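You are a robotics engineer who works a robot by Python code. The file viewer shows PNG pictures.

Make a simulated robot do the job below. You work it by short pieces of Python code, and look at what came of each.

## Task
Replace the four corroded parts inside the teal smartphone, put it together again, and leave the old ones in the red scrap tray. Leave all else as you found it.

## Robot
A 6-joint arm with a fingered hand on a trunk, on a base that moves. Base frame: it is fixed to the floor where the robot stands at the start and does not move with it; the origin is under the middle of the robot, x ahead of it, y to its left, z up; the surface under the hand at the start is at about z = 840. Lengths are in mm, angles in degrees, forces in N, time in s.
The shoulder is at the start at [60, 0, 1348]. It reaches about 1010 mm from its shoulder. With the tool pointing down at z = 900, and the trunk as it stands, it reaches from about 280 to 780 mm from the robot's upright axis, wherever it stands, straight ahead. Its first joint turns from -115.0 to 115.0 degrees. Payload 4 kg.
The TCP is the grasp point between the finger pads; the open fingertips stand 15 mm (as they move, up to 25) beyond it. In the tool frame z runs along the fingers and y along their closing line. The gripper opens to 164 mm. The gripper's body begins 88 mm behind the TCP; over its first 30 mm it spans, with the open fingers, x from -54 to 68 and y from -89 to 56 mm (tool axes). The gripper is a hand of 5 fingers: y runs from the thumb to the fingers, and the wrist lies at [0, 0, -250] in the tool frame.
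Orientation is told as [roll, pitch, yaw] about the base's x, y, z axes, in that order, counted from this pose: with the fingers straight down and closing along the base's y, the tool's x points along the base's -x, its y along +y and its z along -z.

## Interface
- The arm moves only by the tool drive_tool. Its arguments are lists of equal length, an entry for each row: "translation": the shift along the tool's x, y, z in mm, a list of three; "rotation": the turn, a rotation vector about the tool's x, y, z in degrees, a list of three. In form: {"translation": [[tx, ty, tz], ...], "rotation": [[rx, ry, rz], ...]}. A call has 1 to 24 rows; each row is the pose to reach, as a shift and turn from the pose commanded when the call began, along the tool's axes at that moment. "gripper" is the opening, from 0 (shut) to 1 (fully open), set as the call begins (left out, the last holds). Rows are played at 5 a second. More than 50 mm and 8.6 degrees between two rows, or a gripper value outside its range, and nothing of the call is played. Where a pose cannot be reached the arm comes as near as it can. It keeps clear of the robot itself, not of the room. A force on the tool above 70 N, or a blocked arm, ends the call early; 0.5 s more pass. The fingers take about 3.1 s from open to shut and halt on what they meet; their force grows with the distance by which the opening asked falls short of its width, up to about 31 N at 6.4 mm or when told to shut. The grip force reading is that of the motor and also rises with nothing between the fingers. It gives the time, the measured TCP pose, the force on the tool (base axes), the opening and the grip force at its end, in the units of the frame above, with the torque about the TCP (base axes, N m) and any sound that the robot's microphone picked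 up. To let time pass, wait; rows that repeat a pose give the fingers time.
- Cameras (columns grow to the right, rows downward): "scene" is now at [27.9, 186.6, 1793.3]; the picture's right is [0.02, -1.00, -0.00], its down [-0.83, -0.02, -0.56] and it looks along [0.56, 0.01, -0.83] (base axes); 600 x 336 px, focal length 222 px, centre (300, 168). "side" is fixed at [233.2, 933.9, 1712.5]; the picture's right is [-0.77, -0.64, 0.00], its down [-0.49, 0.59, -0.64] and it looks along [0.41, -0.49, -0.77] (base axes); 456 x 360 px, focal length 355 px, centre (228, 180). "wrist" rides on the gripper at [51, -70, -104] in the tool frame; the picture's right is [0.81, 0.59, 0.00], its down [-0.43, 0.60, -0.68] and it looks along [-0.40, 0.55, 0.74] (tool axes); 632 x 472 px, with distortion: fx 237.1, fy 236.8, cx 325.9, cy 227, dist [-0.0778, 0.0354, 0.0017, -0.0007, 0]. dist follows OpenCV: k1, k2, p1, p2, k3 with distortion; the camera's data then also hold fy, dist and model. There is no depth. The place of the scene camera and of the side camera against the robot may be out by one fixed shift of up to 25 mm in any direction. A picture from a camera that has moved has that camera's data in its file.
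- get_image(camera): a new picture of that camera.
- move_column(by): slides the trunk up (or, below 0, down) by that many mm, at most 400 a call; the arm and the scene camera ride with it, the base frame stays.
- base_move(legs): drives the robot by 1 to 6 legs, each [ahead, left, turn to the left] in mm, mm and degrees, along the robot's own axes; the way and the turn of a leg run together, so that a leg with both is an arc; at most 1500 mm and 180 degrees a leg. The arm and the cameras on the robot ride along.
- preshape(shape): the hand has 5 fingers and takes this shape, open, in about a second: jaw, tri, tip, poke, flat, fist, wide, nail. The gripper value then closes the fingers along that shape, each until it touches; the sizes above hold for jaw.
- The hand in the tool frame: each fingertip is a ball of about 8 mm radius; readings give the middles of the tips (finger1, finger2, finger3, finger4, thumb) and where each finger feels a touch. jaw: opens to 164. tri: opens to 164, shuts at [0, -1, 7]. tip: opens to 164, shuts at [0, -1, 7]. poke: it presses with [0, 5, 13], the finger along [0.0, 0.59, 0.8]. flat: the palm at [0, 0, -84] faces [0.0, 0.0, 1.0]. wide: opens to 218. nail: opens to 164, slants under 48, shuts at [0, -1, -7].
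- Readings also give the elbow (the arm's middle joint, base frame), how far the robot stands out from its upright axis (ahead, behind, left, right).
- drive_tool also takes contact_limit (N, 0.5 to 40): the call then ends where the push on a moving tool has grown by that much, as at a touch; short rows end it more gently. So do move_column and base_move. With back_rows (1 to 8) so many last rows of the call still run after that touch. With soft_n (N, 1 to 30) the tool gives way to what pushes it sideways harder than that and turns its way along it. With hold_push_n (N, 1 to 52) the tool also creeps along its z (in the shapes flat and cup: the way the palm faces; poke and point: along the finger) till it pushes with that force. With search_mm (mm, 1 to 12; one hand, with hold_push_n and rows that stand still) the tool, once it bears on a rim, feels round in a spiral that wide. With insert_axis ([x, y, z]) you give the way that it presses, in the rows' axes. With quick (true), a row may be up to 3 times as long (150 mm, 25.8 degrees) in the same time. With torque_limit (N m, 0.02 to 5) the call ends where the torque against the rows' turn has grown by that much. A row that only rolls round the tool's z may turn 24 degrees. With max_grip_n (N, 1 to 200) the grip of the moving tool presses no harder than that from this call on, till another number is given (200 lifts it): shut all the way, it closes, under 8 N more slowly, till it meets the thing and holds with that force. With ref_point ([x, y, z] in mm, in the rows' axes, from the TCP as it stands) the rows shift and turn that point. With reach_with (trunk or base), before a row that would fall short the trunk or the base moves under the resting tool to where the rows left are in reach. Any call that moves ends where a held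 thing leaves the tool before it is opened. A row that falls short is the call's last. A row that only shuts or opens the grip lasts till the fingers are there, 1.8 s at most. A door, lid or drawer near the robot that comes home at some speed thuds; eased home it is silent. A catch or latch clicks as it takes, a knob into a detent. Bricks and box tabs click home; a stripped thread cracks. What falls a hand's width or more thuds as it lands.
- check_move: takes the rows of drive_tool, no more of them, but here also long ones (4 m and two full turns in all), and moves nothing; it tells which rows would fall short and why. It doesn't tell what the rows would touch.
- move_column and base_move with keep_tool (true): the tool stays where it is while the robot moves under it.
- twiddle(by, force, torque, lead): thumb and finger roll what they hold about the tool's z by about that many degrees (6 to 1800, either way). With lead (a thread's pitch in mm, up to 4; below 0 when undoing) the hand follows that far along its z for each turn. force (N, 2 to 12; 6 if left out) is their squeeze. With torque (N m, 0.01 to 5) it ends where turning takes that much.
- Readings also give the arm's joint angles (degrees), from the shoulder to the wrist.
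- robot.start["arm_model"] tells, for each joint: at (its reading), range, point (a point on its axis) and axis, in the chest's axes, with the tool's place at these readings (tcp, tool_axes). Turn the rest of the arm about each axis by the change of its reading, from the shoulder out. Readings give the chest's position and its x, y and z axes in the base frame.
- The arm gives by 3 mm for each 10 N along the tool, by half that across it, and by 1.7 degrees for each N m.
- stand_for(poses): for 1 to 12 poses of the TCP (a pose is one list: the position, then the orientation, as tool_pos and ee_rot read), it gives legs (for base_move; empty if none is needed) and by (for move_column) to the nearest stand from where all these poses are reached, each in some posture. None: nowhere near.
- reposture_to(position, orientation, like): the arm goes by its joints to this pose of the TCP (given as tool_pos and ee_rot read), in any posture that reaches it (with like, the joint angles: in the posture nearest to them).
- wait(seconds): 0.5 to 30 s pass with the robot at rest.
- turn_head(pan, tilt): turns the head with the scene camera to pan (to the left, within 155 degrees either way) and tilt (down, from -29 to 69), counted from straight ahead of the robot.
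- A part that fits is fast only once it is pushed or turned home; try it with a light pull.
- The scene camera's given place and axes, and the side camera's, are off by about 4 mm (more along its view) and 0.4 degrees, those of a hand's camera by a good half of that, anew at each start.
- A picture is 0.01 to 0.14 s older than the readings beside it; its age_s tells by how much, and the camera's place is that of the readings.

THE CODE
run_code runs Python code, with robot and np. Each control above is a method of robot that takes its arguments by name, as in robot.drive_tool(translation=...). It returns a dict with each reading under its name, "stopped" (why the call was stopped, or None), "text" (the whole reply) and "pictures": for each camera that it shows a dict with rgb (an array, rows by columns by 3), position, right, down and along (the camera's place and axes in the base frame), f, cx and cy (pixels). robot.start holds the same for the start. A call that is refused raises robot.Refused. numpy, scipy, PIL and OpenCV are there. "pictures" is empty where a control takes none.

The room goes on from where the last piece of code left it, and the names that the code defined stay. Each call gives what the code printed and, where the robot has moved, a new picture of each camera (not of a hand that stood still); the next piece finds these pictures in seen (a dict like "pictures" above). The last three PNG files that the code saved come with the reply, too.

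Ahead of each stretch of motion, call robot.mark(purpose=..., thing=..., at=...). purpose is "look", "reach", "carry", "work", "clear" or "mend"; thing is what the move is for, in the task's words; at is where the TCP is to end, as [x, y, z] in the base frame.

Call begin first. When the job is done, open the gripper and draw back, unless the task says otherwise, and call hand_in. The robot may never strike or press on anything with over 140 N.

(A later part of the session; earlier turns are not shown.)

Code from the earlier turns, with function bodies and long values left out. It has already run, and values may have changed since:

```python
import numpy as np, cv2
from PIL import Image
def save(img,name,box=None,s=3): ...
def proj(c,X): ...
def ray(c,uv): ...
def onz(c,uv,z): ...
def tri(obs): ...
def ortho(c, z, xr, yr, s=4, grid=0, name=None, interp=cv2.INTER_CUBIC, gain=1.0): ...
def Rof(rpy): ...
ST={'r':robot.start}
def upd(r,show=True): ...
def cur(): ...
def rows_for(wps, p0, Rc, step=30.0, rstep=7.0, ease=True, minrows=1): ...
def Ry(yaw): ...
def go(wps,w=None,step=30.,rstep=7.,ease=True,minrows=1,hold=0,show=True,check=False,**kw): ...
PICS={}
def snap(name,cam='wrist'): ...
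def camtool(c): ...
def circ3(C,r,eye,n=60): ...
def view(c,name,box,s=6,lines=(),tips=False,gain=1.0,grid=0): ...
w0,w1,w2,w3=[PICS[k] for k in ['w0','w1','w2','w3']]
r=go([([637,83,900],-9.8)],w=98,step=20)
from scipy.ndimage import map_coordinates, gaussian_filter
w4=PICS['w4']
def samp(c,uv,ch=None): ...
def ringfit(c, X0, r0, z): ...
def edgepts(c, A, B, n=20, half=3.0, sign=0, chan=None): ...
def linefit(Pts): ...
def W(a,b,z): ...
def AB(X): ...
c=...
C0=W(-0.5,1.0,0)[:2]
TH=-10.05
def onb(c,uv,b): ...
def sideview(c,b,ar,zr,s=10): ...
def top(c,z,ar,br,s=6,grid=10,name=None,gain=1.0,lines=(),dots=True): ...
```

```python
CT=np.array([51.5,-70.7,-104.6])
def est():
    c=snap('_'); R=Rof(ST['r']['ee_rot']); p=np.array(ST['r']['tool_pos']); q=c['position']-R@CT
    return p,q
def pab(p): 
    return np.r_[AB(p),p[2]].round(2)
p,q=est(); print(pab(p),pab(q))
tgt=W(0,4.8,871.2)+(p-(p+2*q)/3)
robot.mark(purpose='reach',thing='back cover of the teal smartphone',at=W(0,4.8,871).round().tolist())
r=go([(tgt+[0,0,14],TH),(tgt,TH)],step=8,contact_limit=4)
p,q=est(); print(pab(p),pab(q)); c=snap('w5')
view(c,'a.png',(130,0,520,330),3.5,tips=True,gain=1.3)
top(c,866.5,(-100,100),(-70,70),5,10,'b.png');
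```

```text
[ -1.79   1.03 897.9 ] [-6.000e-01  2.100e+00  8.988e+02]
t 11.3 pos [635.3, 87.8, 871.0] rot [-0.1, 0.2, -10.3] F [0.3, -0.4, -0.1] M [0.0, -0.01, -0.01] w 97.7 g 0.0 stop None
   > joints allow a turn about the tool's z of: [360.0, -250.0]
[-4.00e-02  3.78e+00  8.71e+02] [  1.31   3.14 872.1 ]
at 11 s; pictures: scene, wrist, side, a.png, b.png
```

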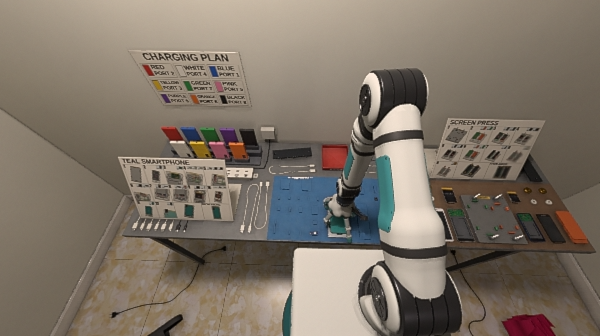

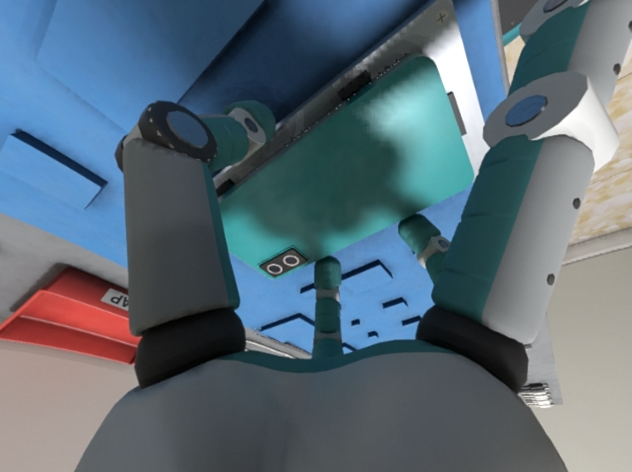

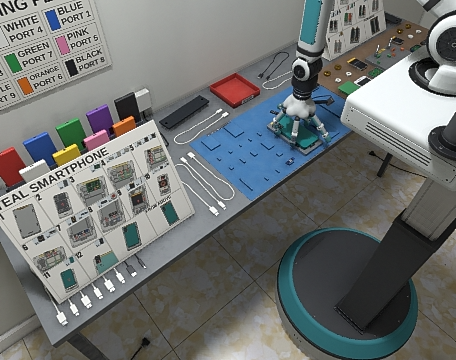

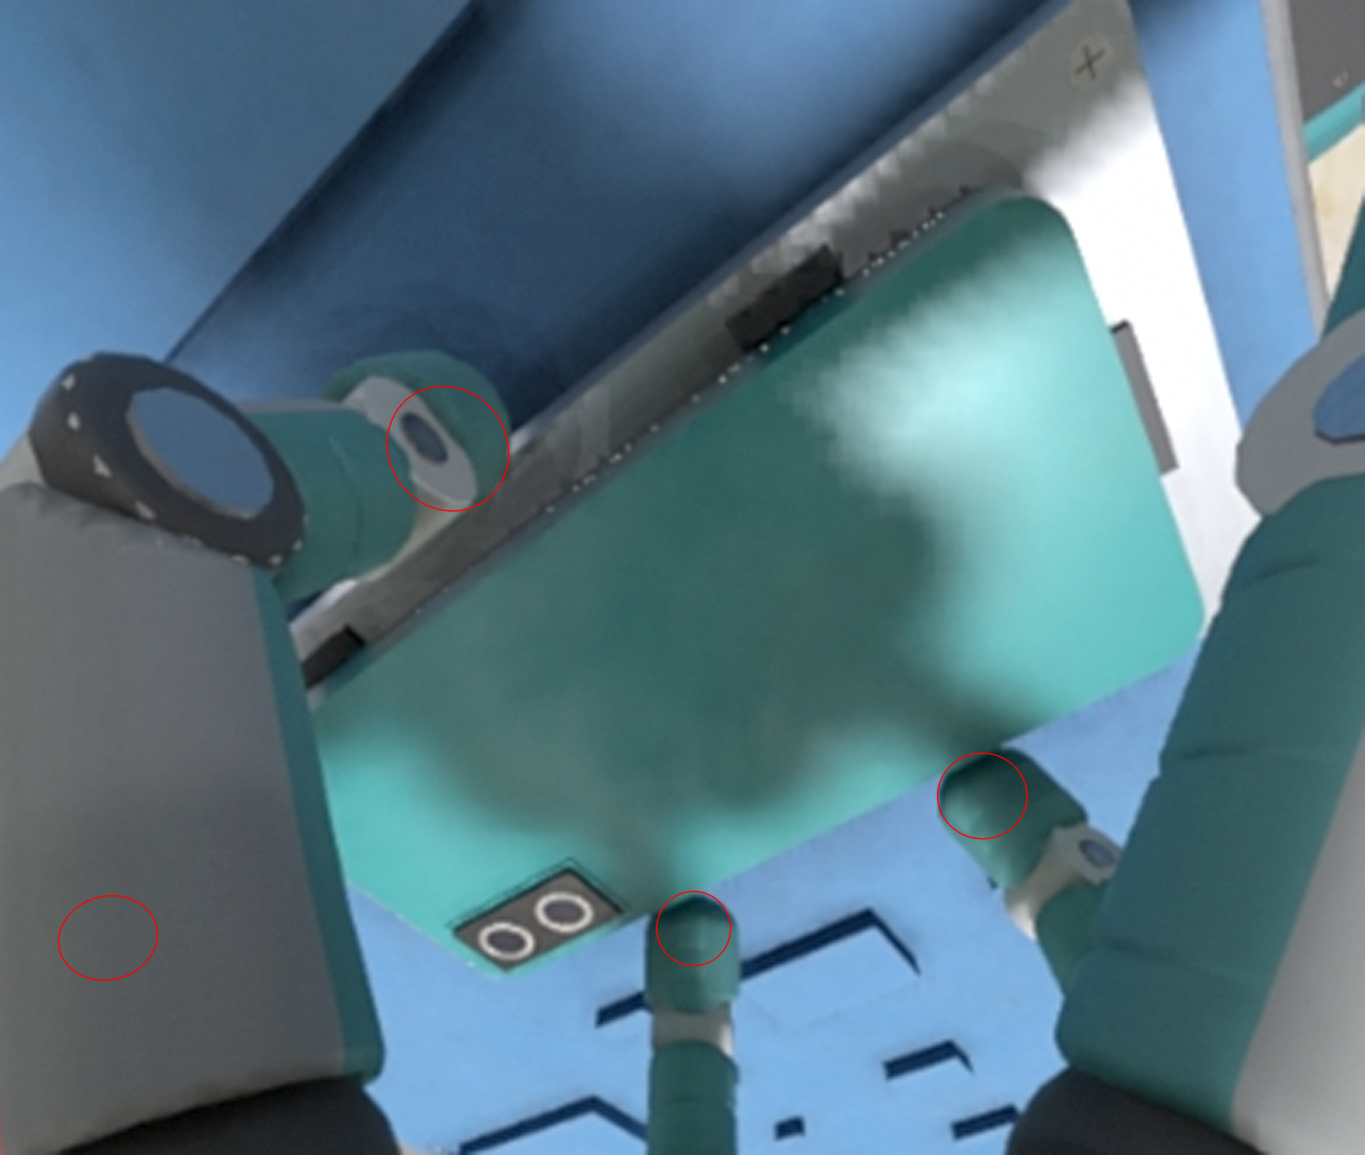

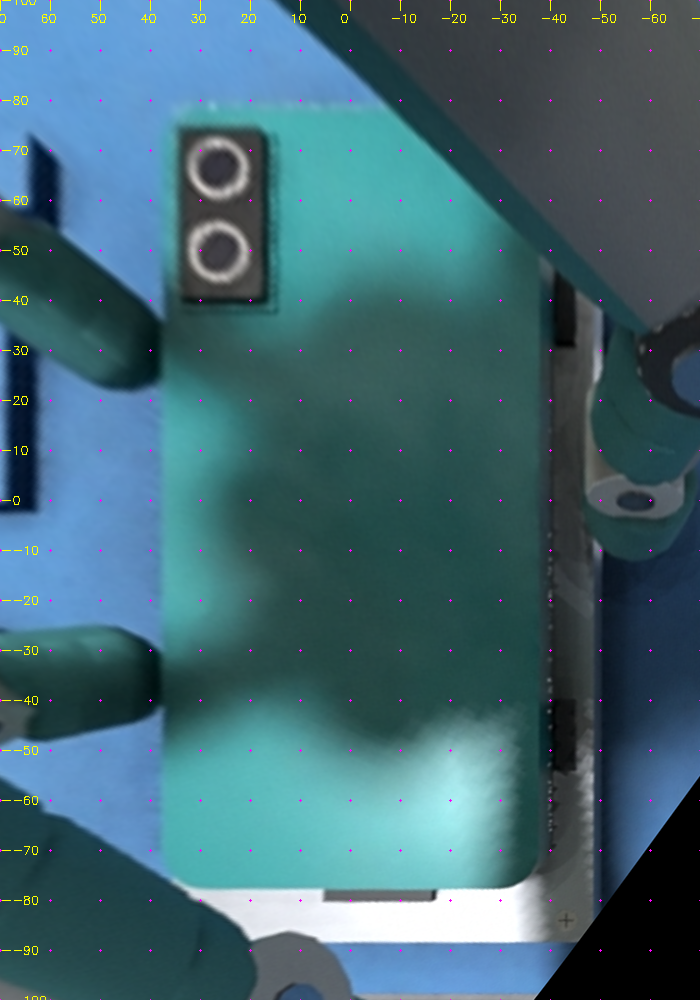

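```python
np.set_printoptions(suppress=True,precision=3,linewidth=160)
def rel(rows,w=None,show=True,**kw):
    # rows: list of (da,db,dz[,dyaw]) cumulative offsets in the phone frame from the commanded pose
    _,Rc=cur(); t=np.radians(TH); M=np.array([[np.cos(t),-np.sin(t),0],[np.sin(t),np.cos(t),0],[0,0,1]])
    tr=[];ro=[]
    for q in rows:
        tr.append((Rc.T@M@np.array(q[:3],float)).round(3).tolist())
        ro.append((Rc.T@np.array([0,0,q[3] if len(q)>3 else 0.])).round(3).tolist())
    if w is not None: kw['gripper']=float(np.clip(w/164.,0,1))
    return upd(robot.drive_tool(translation=tr,rotation=ro,**kw),show)
r=rel([(0,0,0)],w=0,max_grip_n=20); print(r['fingertips'])
p,q=est(); print(pab(p),pab(q)); c=snap('cover_grip')
view(c,'a.png',(130,0,520,330),3.5,tips=True,gain=1.3);
```

```text
t 13.0 pos [635.3, 88.0, 870.9] rot [-0.1, 0.2, -10.3] F [-0.7, 1.6, -0.6] M [0.01, -0.02, -0.01] w 77.2 g 20.4 stop None
   > mean force: [0.24, 0.67, 0.09]
   > touch: [-, [24.8, 34.7, 5.6], [-24.9, 34.9, 6.3], -, [0.0, -41.1, 7.6]]
   > joints allow a turn about the tool's z of: [360.0, -250.0]
[[100.9, -32.5, -0.9], [24.8, 39.8, 6.3], [-24.9, 40.9, 6.0], [-100.9, -33.4, -1.2], [0.3, -44.5, 7.3]]
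[ -0.08   3.98 870.9 ] [  1.27   3.34 872.  ]
at 13 s; pictures: scene, wrist, side, a.png
```

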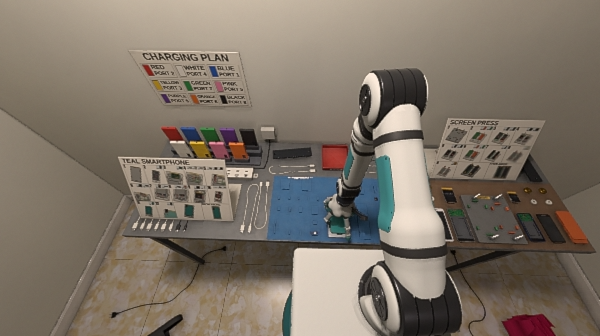

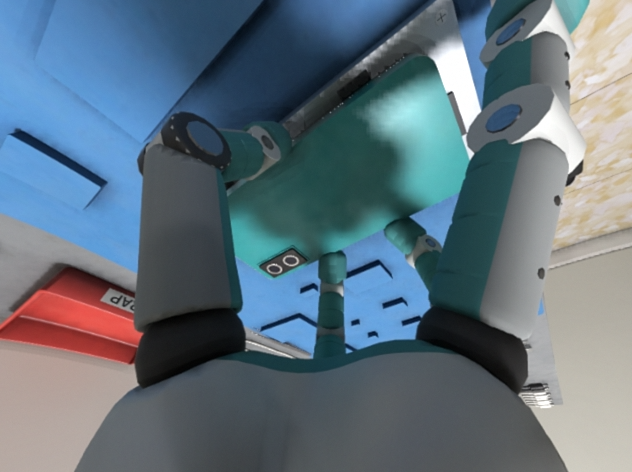

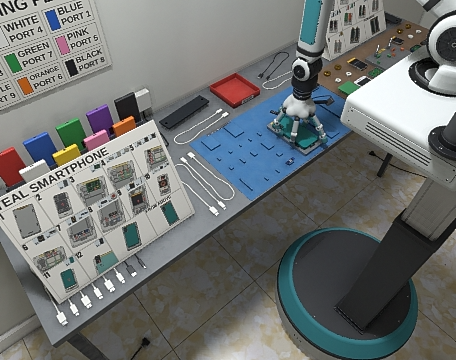

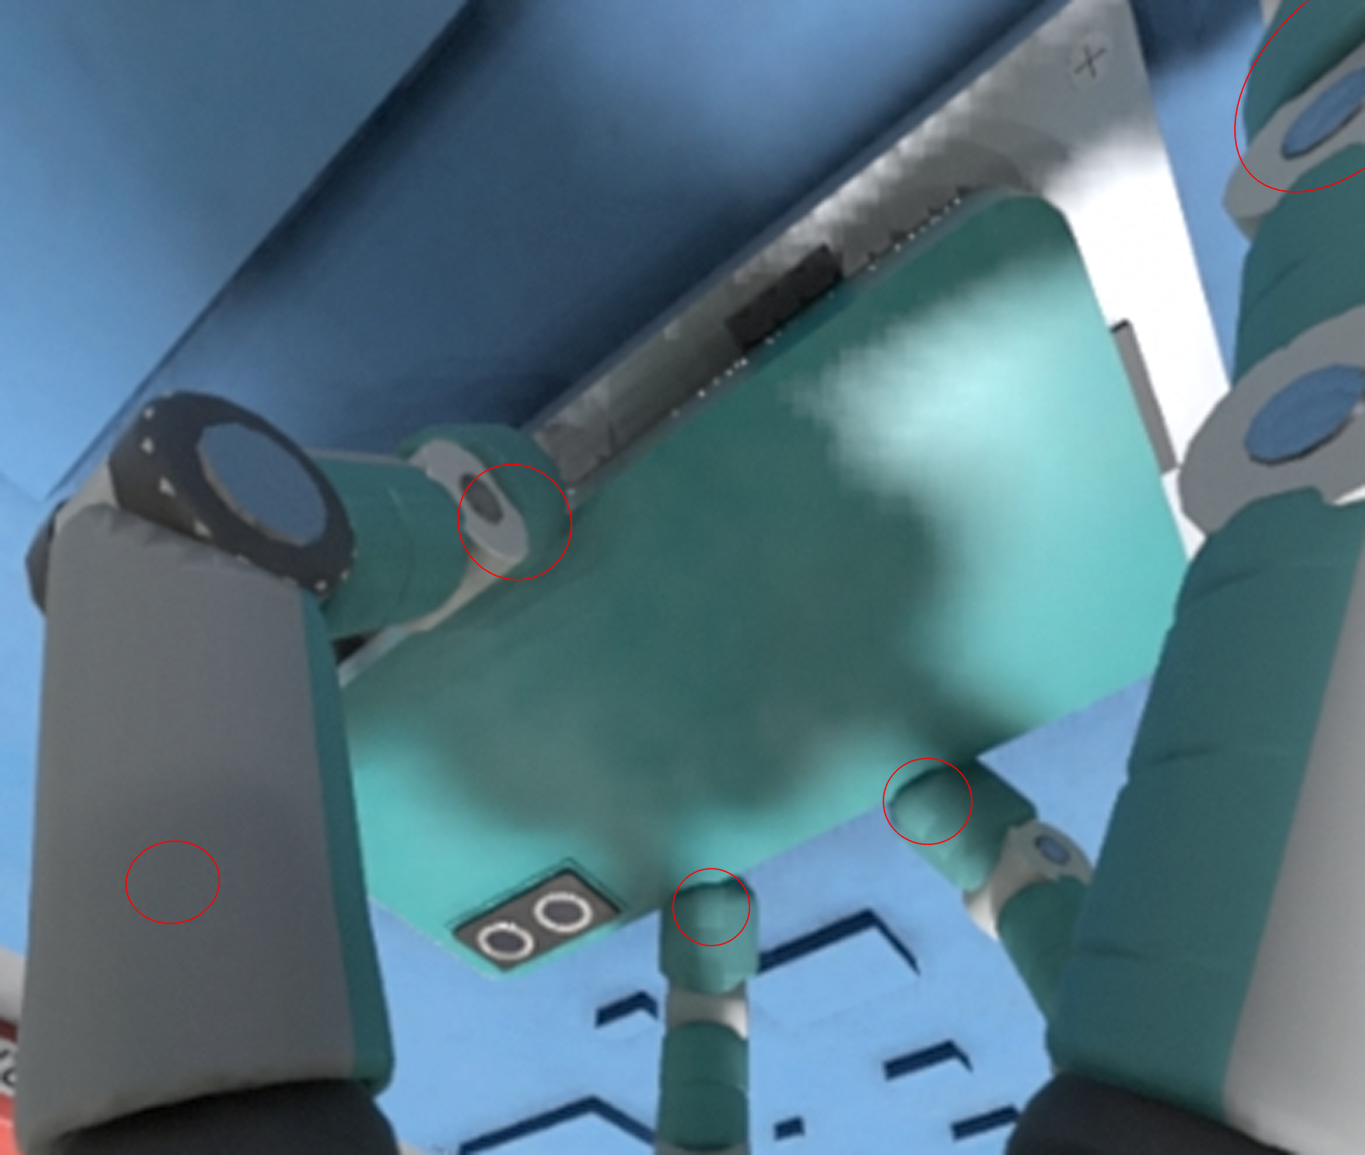

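```python
robot.mark(purpose='work',thing='back cover of the teal smartphone',at=W(0,4,885).round().tolist())
r=rel([(0,0,z) for z in (1,2,3,4,5,6,7.5,9,11,14)],contact_limit=14); print(r['fingertips'])
p,q=est(); print(pab(p),pab(q)); c=snap('cover_pull')
view(c,'a.png',(130,0,520,330),3.5,gain=1.3);
```

```text
t 14.3 pos [638.7, 90.4, 880.1] rot [-0.1, 0.0, -10.2] F [2.9, 14.7, 6.7] M [0.42, -0.07, -0.01] w 66.7 g 20.1 stop stopped in row 4: the force on the tool changed by as much as was asked; the commanded pose now lies on the row's line, as far along as the tool got
   > touch: [-, [23.9, 30.6, 13.3], [-24.3, 31.1, 12.5], -, -]
   > joints allow a turn about the tool's z of: [360.0, -250.0]
   > stopped in row 4: the force on the tool changed by as much as was asked; the commanded pose now lies on the row's line, as far along as the tool got
[[89.4, -28.9, 5.2], [21.8, 35.0, 6.4], [-22.2, 34.9, 6.4], [-90.3, -29.2, 4.7], [0.5, -19.6, -5.8]]
[  2.85   6.93 880.1 ] [  2.67   6.68 877.28]
at 16 s; pictures: scene, wrist, side, a.png
```

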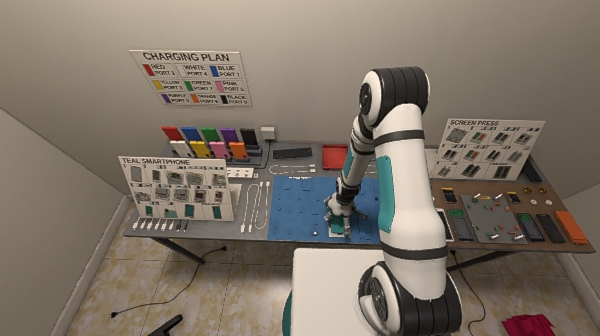

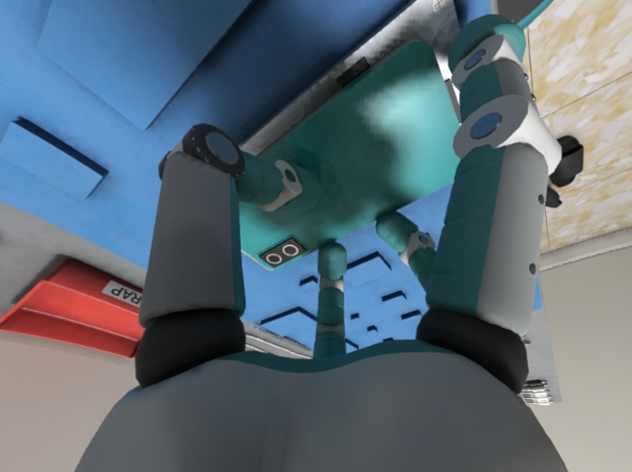

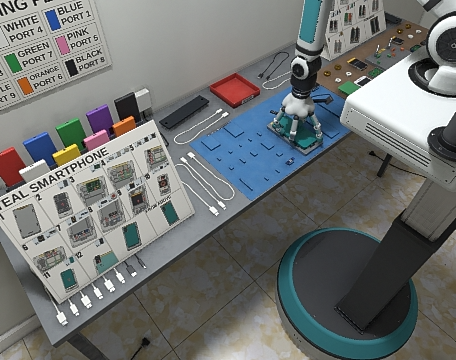

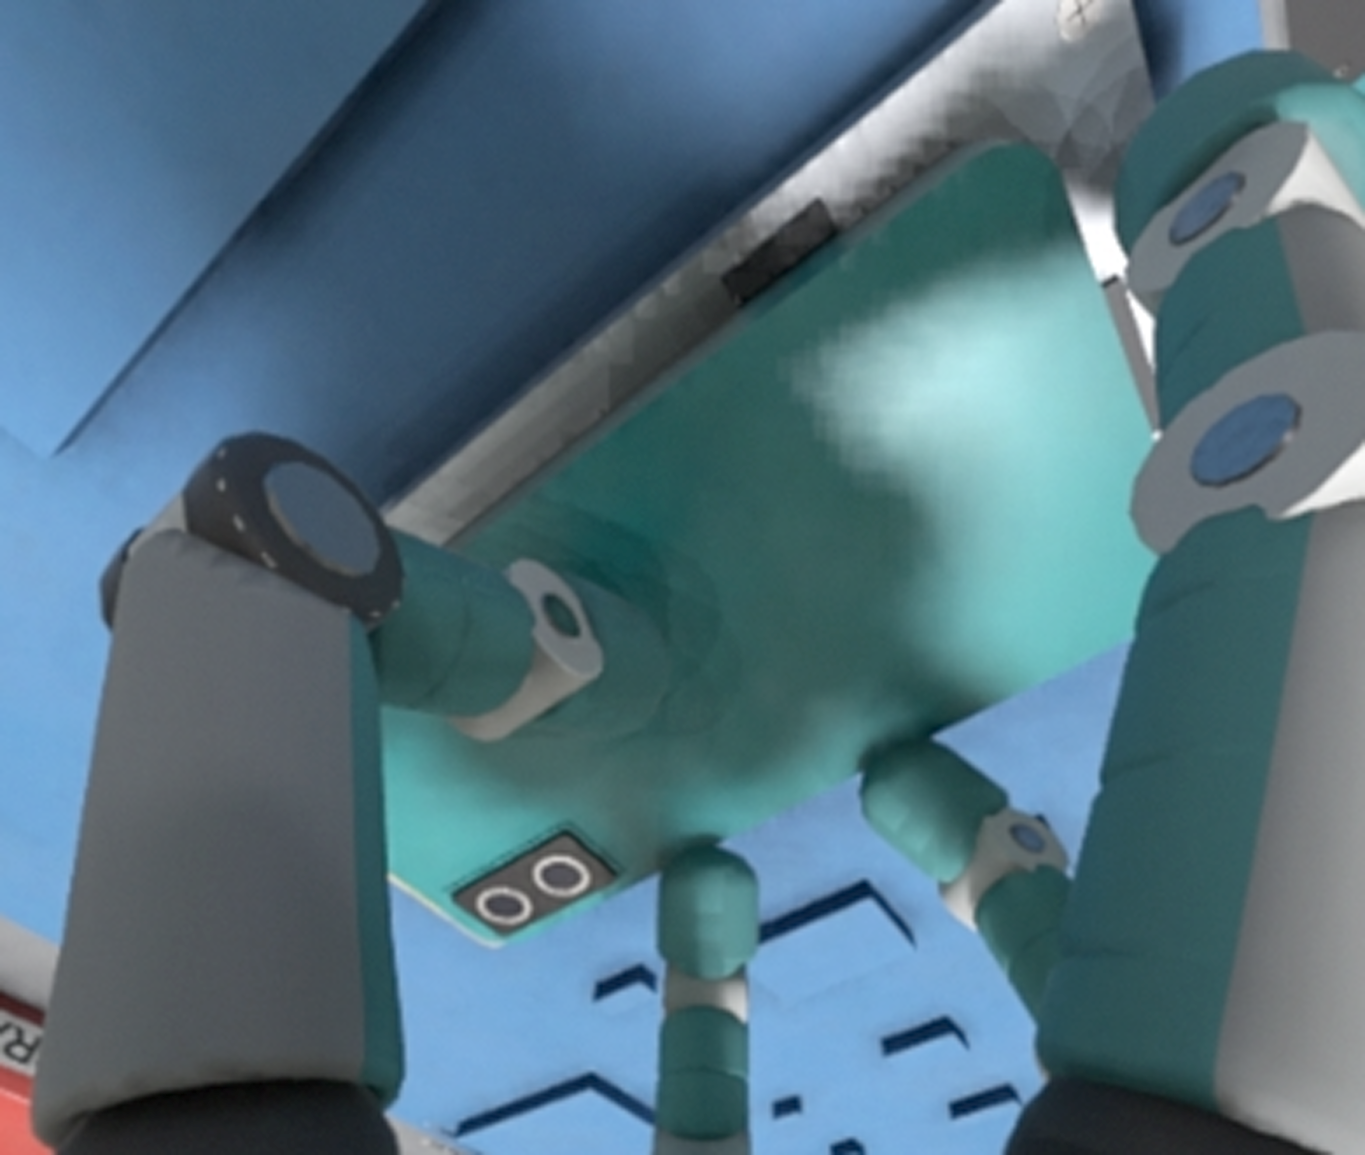

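```python
r=upd(robot.wait(seconds=0.5)) if False else None
robot.mark(purpose='mend',thing='back cover of the teal smartphone',at=W(3,5,890).round().tolist())
r=rel([(0,0,3),(1,0,8),(4,1,14)],w=72); print(r['fingertips'])
robot.mark(purpose='reach',thing='camera cover of the teal smartphone',at=W(57,27,885).round().tolist())
r=go([(W(57,27,885),TH)],w=27,step=10); print(r['fingertips'])
p,q=est(); print(pab(p),pab(q)); c=snap('bump_above')
view(c,'a.png',(240,120,420,280),7,tips=True,gain=1.3);
top(c,868.5,(20,100),(-10,60),10,10,'b.png');
```

```text
t 17.9 pos [639.1, 88.0, 888.2] rot [-0.1, 0.1, -10.4] F [0.1, 0.3, -0.4] M [0.01, 0.01, 0.0] w 71.8 g 0.1 stop None
   > joints allow a turn about the tool's z of: [290.0, -120.0]
[[110.4, -36.2, -9.0], [25.9, 35.8, 6.9], [-26.0, 35.9, 7.1], [-113.0, -36.7, -11.4], [-0.5, -44.2, 5.9]]
t 19.9 pos [695.9, 98.8, 885.7] rot [0.0, 0.1, -10.0] F [0.1, -0.6, -0.2] M [0.0, -0.01, -0.01] w 28.4 g 0.0 stop None
   > joints allow a turn about the tool's z of: [260.0, -90.0]
[[110.5, -35.7, -8.5], [13.2, 18.1, -7.8], [-12.8, 18.2, -8.0], [-111.6, -35.9, -9.0], [0.2, -22.0, -6.7]]
[ 57.71  25.19 885.7 ] [ 58.32  25.82 885.61]
at 20 s; pictures: scene, wrist, side, a.png, b.png
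```

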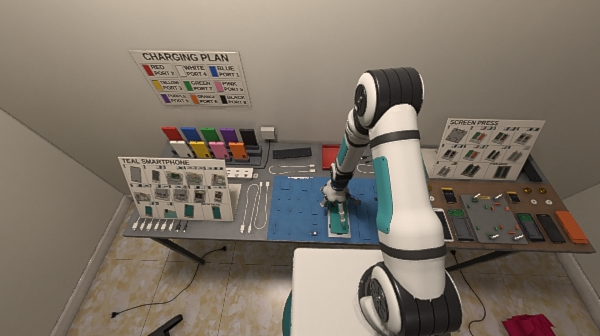

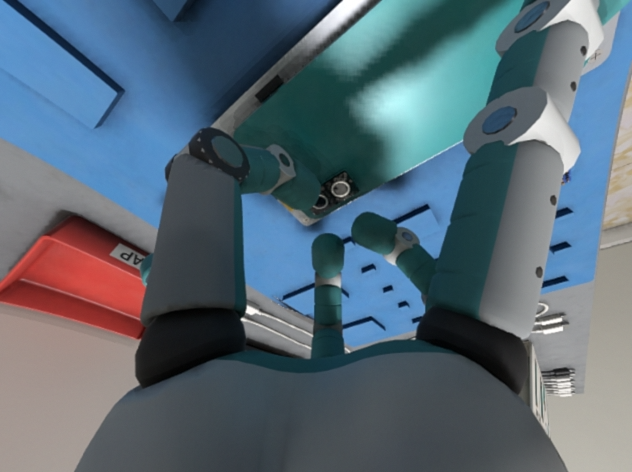

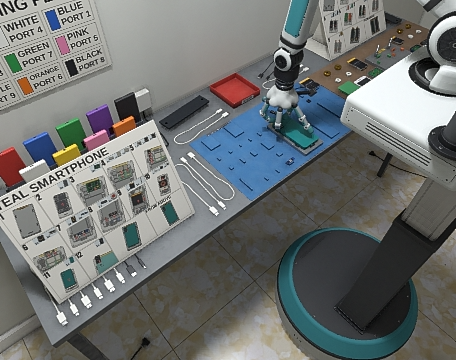

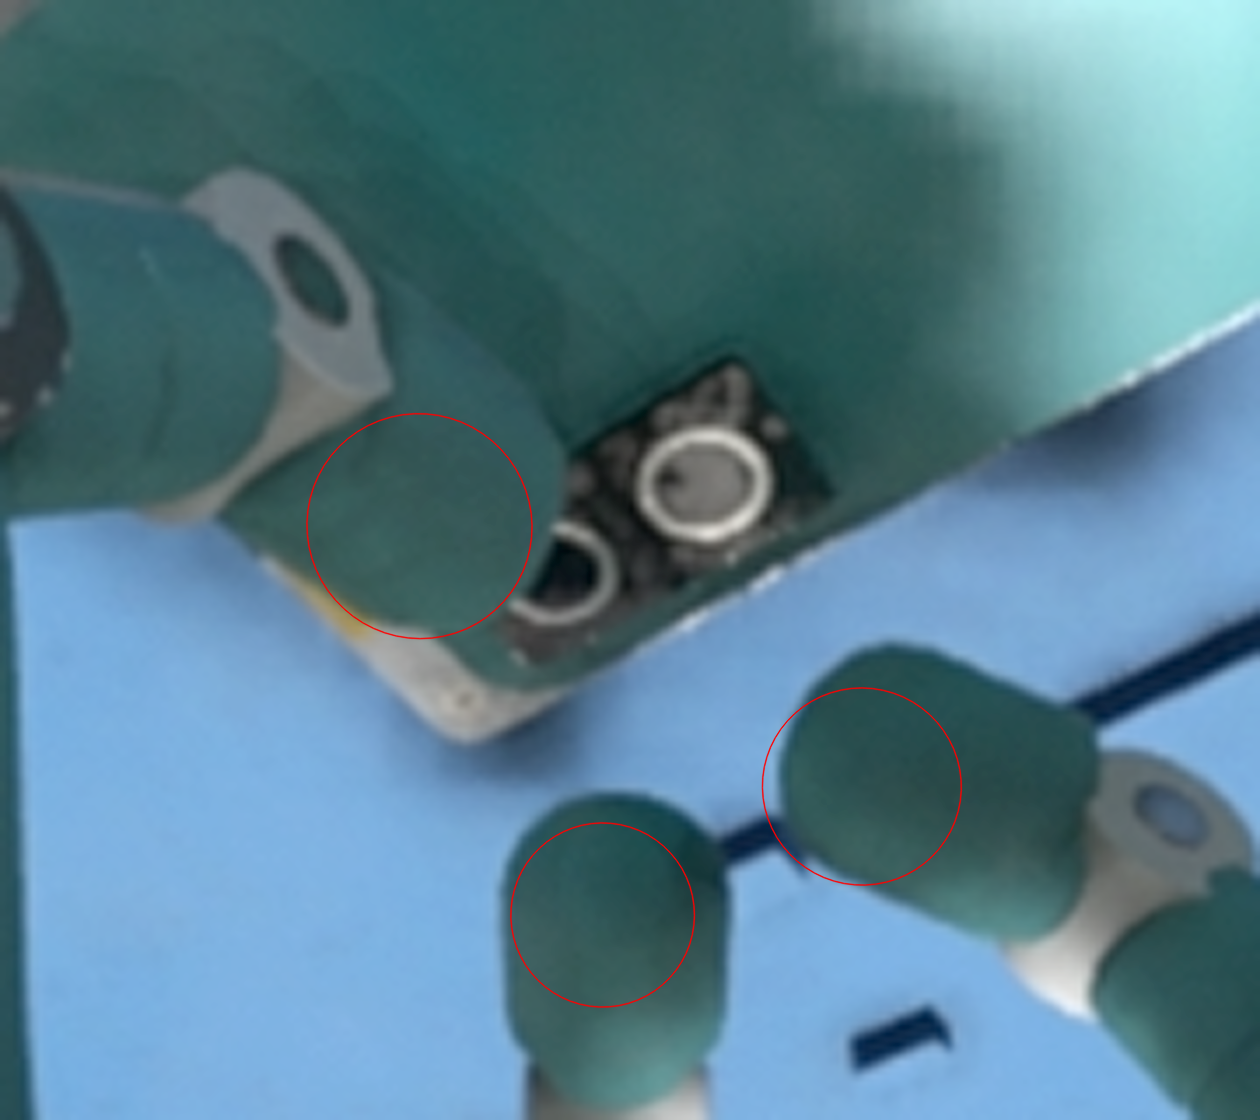

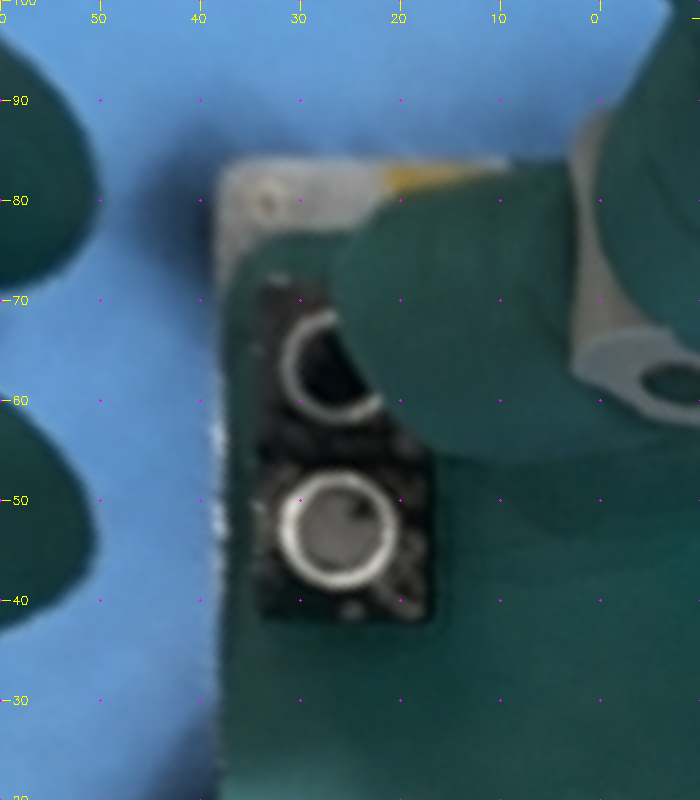

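```python
da,db=55.3-58.3,26.6-25.8
r=rel([(da*.6,db*.6,-4),(da,db,-8),(da,db,-11)]+[(da,db,-z) for z in np.arange(12,20.1,1)],contact_limit=2); print(r['fingertips'])
p,q=est(); print(pab(p),pab(q)); c=snap('bump_touch')
view(c,'a.png',(240,120,420,280),7,tips=True,gain=1.5);
top(c,868.5,(20,100),(-10,60),10,10,'b.png',gain=1.5);
```

```text
t 22.7 pos [693.5, 101.3, 865.8] rot [0.0, 0.1, -10.0] F [-0.4, -0.3, 0.7] M [-0.03, -0.01, -0.01] w 28.5 g 0.0 stop None
   > touch: [-, -, -, -, [-0.1, -21.8, 0.0]]
   > joints allow a turn about the tool's z of: [260.0, -90.0]
[[110.9, -35.9, -9.3], [13.2, 18.1, -7.8], [-12.8, 18.2, -8.0], [-113.0, -37.1, -11.0], [0.2, -22.1, -7.0]]
[ 54.91  27.23 865.8 ] [ 54.97  26.95 865.21]
at 23 s; pictures: scene, wrist, side, a.png, b.png
```

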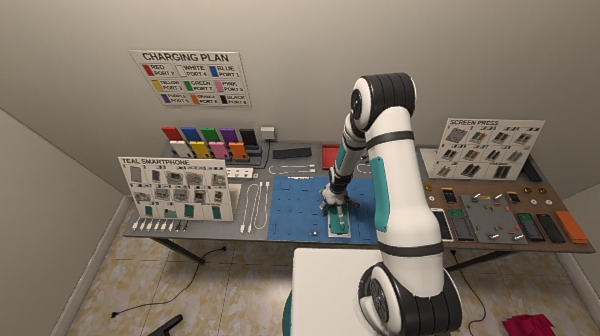

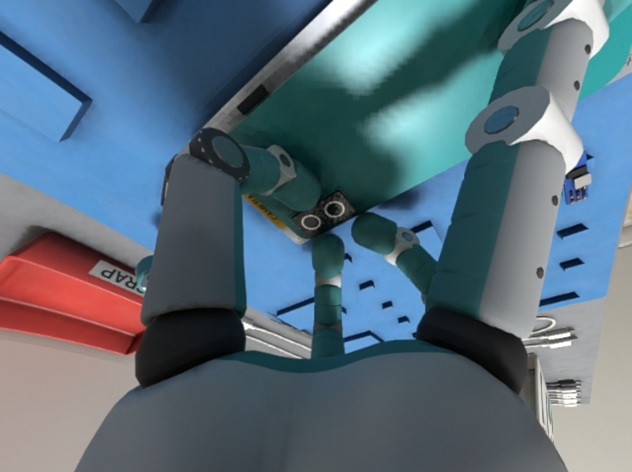

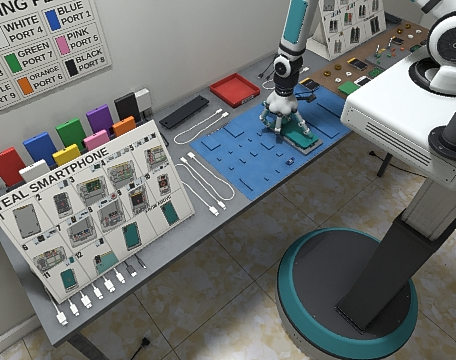

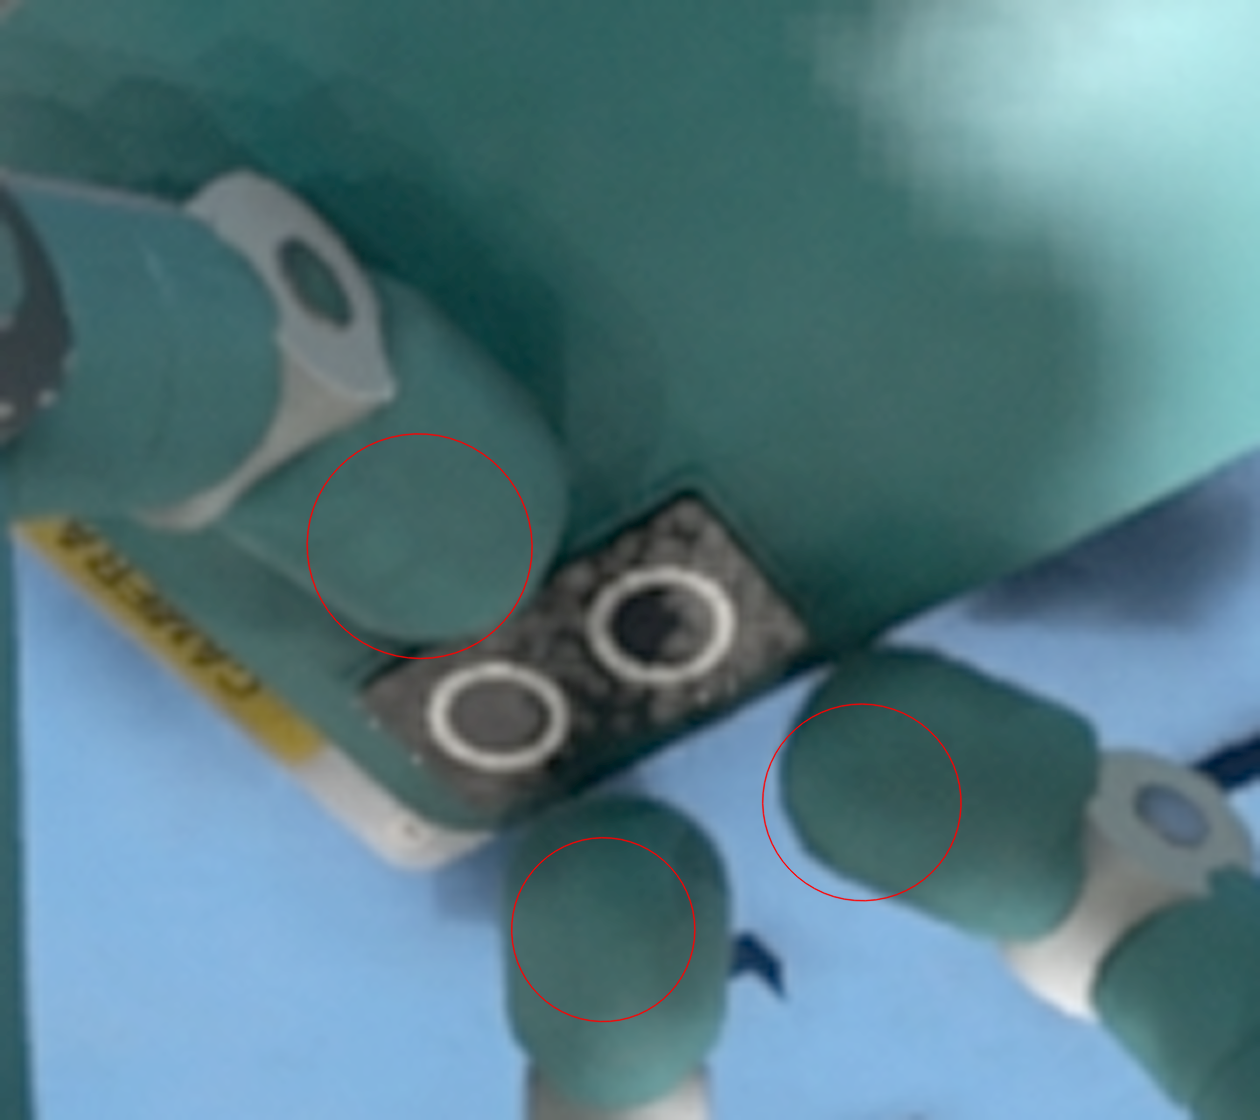

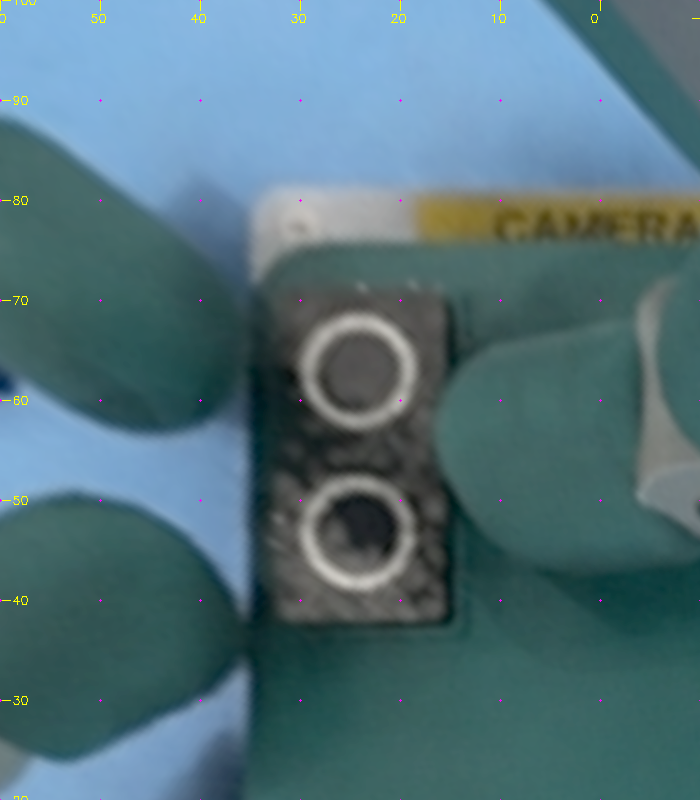

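```python
r=rel([(0,0,0),(0,0,0)],w=0,max_grip_n=6,hold_push_n=2); print(r['fingertips'])
p,q=est(); print(pab(p),pab(q)); c=snap('bump_grip')
view(c,'a.png',(240,120,420,280),7,tips=True,gain=1.5);
```

```text
t 24.1 pos [693.4, 101.5, 866.3] rot [0.0, 0.6, -9.9] F [0.1, -0.4, 3.0] M [-0.04, 0.3, 0.01] w 17.7 g 5.8 stop None
   > mean force: [0.22, -0.02, 2.43]
   > touch: [[106.0, -33.7, 2.3], [9.8, 8.1, -0.3], [-10.1, 7.5, 0.1], -, [0.0, -12.4, -0.6]]
   > joints allow a turn about the tool's z of: [260.0, -90.0]
[[106.2, -34.5, -5.3], [10.1, 15.2, -7.2], [-9.9, 14.8, -6.3], [-102.8, -32.4, -1.9], [0.5, -17.4, -7.1]]
[ 54.78  27.41 866.3 ] [ 54.37  27.42 866.57]
at 24 s; pictures: scene, wrist, side, a.png
```

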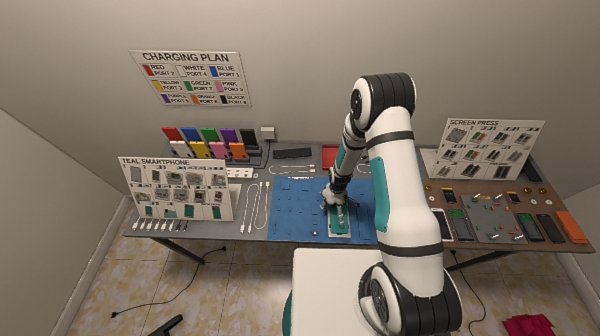

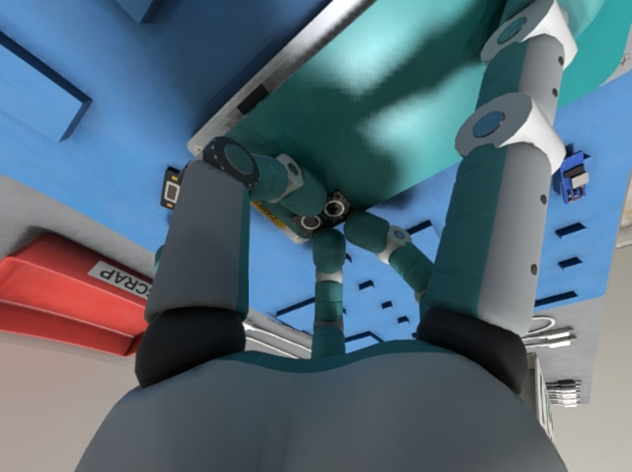

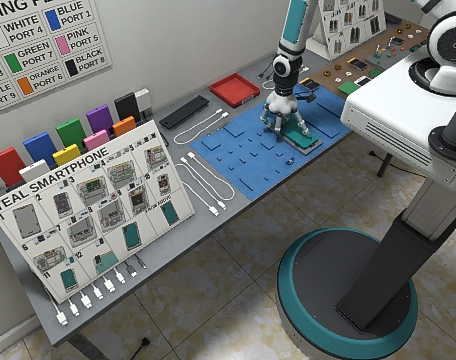

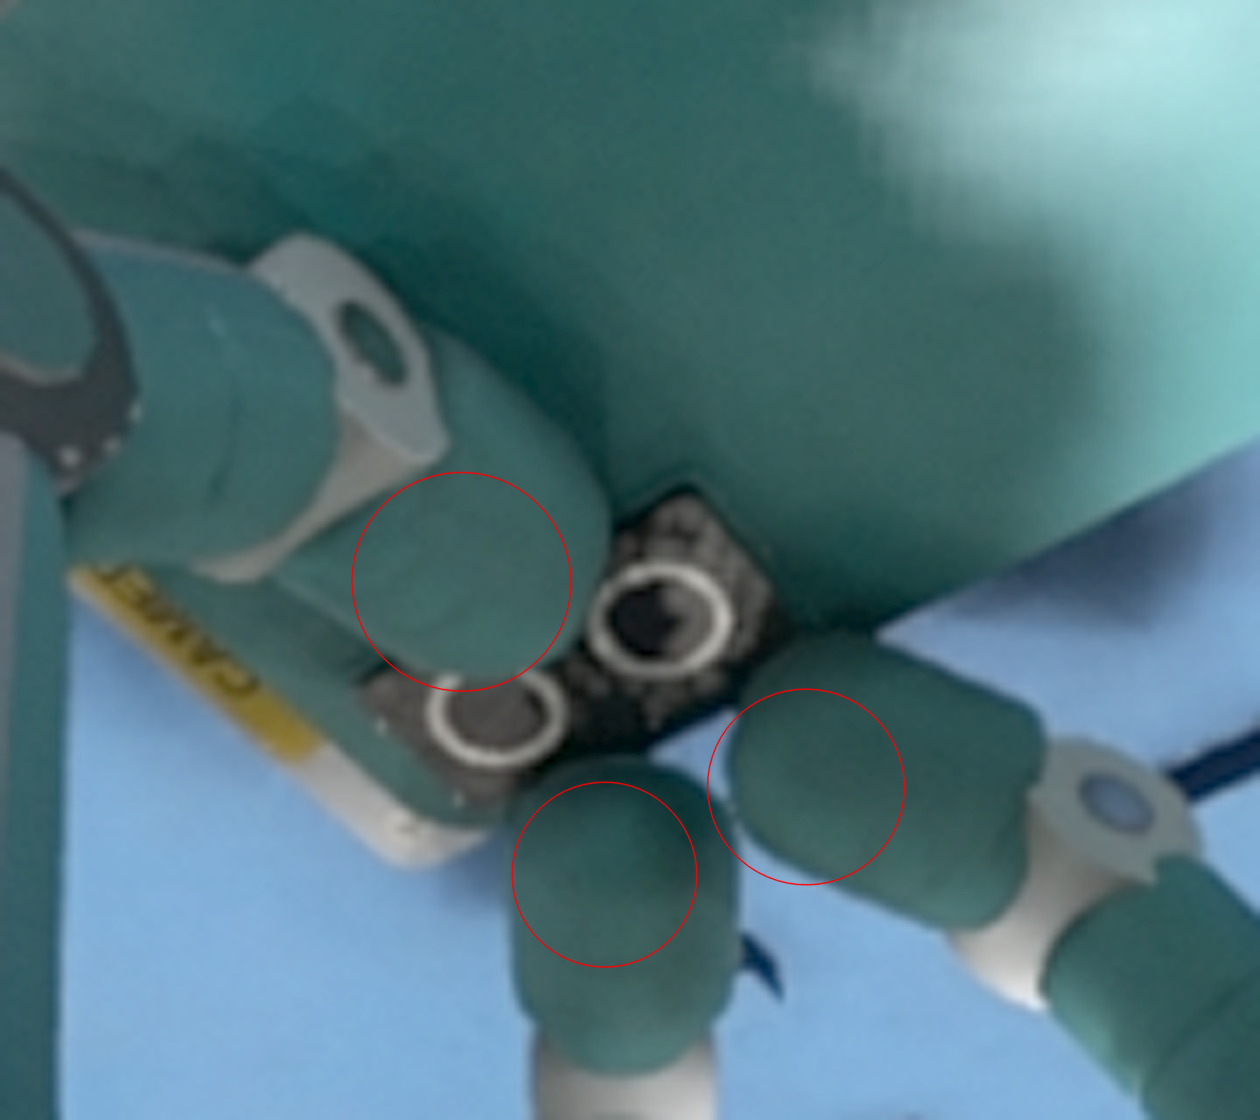

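```python
robot.mark(purpose='work',thing='camera cover of the teal smartphone',at=W(55,27,875).round().tolist())
r=rel([(0,0,0),(0,0,0.5),(0,0,1),(0,0,1.7),(0,0,2.4)],w=11,max_grip_n=14,contact_limit=12); print(r['fingertips'])
p,q=est(); print(pab(p),pab(q)); c=snap('bump_pull')
view(c,'a.png',(240,120,420,280),7,tips=True,gain=1.5);
```

```text
t 25.4 pos [694.3, 101.3, 868.5] rot [0.0, 0.6, -9.9] F [1.5, 0.8, -3.3] M [-0.07, 0.25, 0.04] w 16.2 g 13.6 stop None
   > touch: [[104.5, -34.1, 3.1], [10.8, 9.1, 0.8], [-10.2, 8.1, 0.2], -, [-0.7, -12.2, 0.5]]
   > joints allow a turn about the tool's z of: [260.0, -90.0]
[[104.0, -33.6, -4.1], [9.8, 15.2, -7.1], [-9.4, 14.2, -7.2], [-93.3, -30.2, 4.5], [0.5, -17.4, -7.1]]
[ 55.7   27.37 868.5 ] [ 55.6   27.94 867.97]
at 25 s; pictures: scene, wrist, side, a.png
```

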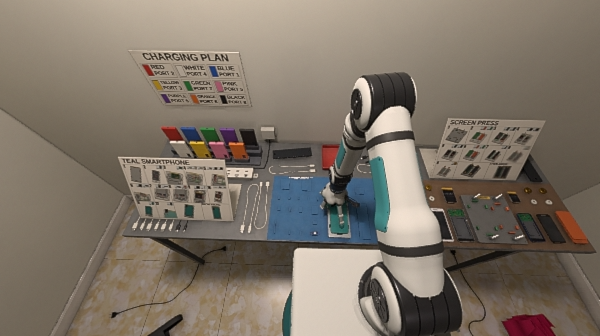

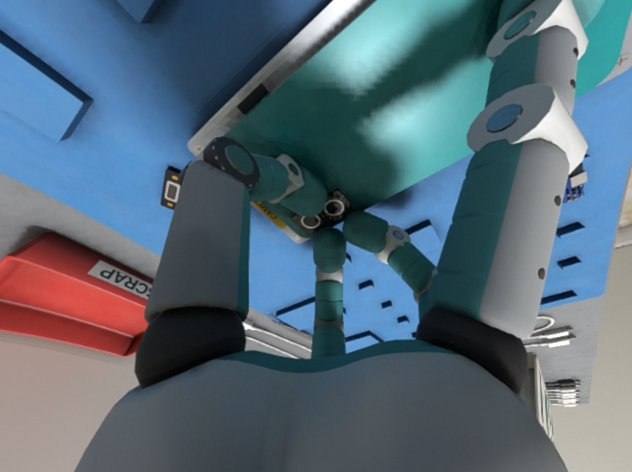

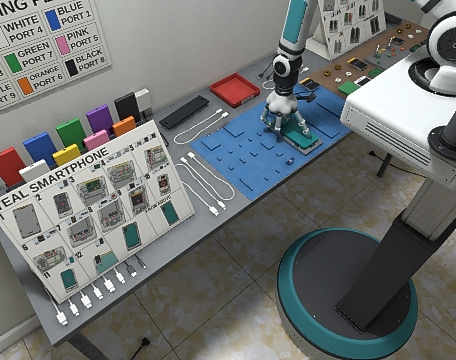

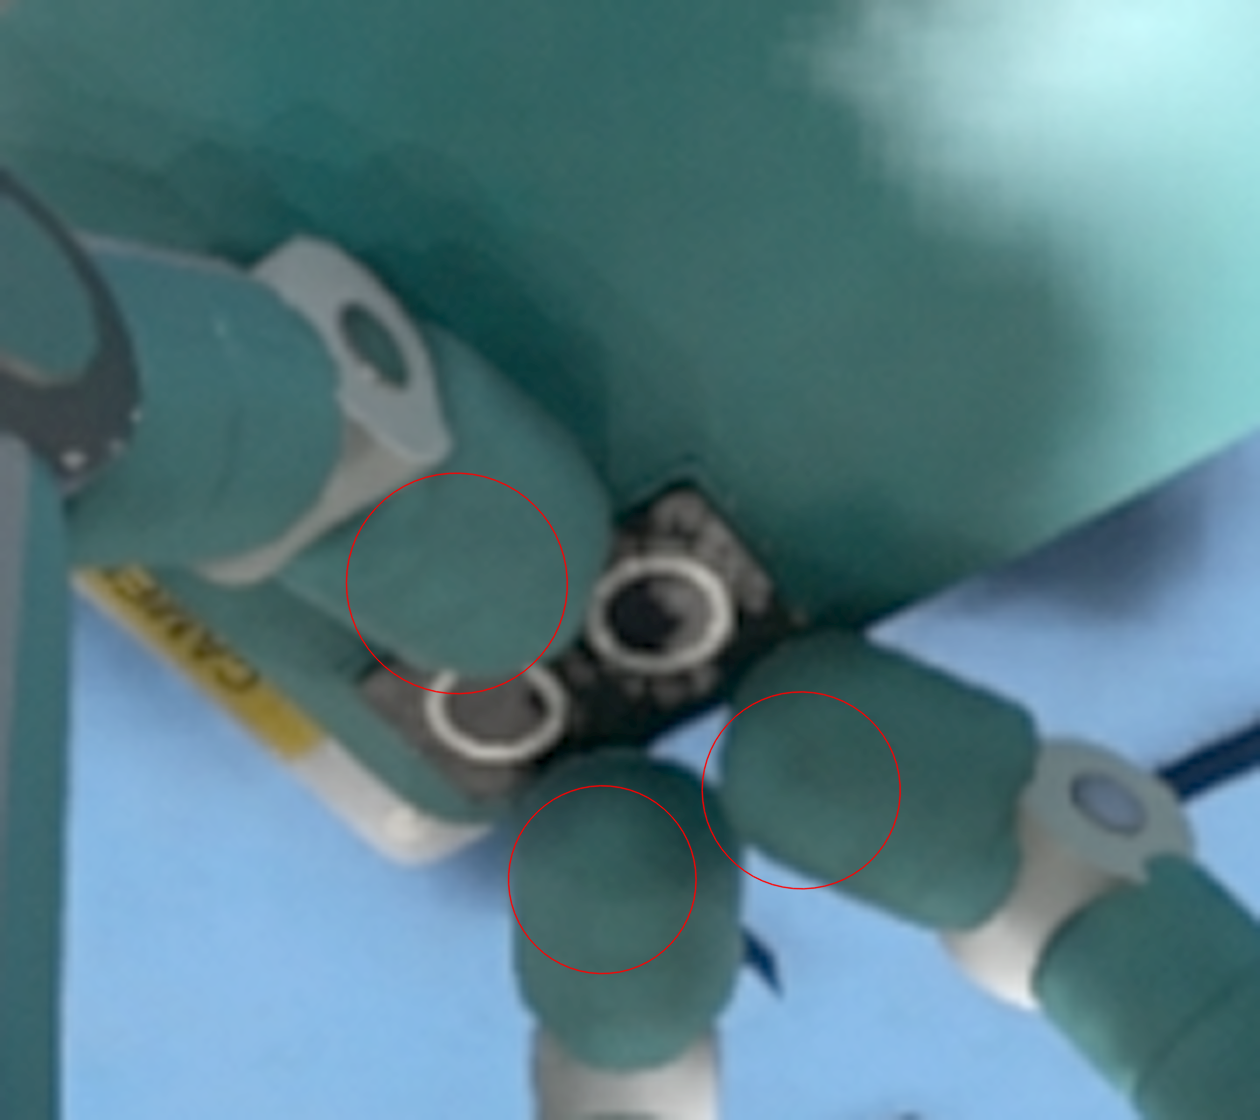

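```python
r=rel([(0,0,z) for z in (0.6,1.2,1.8,2.4)],contact_limit=10); print(r['fingertips'])
p,q=est(); print(pab(p),pab(q)); c=snap('bump_pull2')
view(c,'a.png',(240,120,420,280),7,tips=True,gain=1.5);
```

```text
t 26.7 pos [693.9, 102.4, 872.0] rot [0.0, 0.6, -10.0] F [-0.5, -0.9, 3.2] M [-0.04, 0.26, 0.0] w 12.7 g 13.3 stop None
   > touch: [[98.3, -31.8, 5.5], -, [-8.2, 9.6, 0.9], -, [-5.3, -7.9, -1.1]]
   > joints allow a turn about the tool's z of: [260.0, -90.0]
   > heard: pop
[[98.1, -32.0, 0.2], [4.2, 6.1, -13.0], [-7.9, 15.0, -5.6], [-89.2, -29.6, 5.1], [0.1, -13.0, -7.9]]
[ 55.11  28.38 872.  ] [ 55.54  28.33 871.87]
at 27 s; pictures: scene, wrist, side, a.png
```

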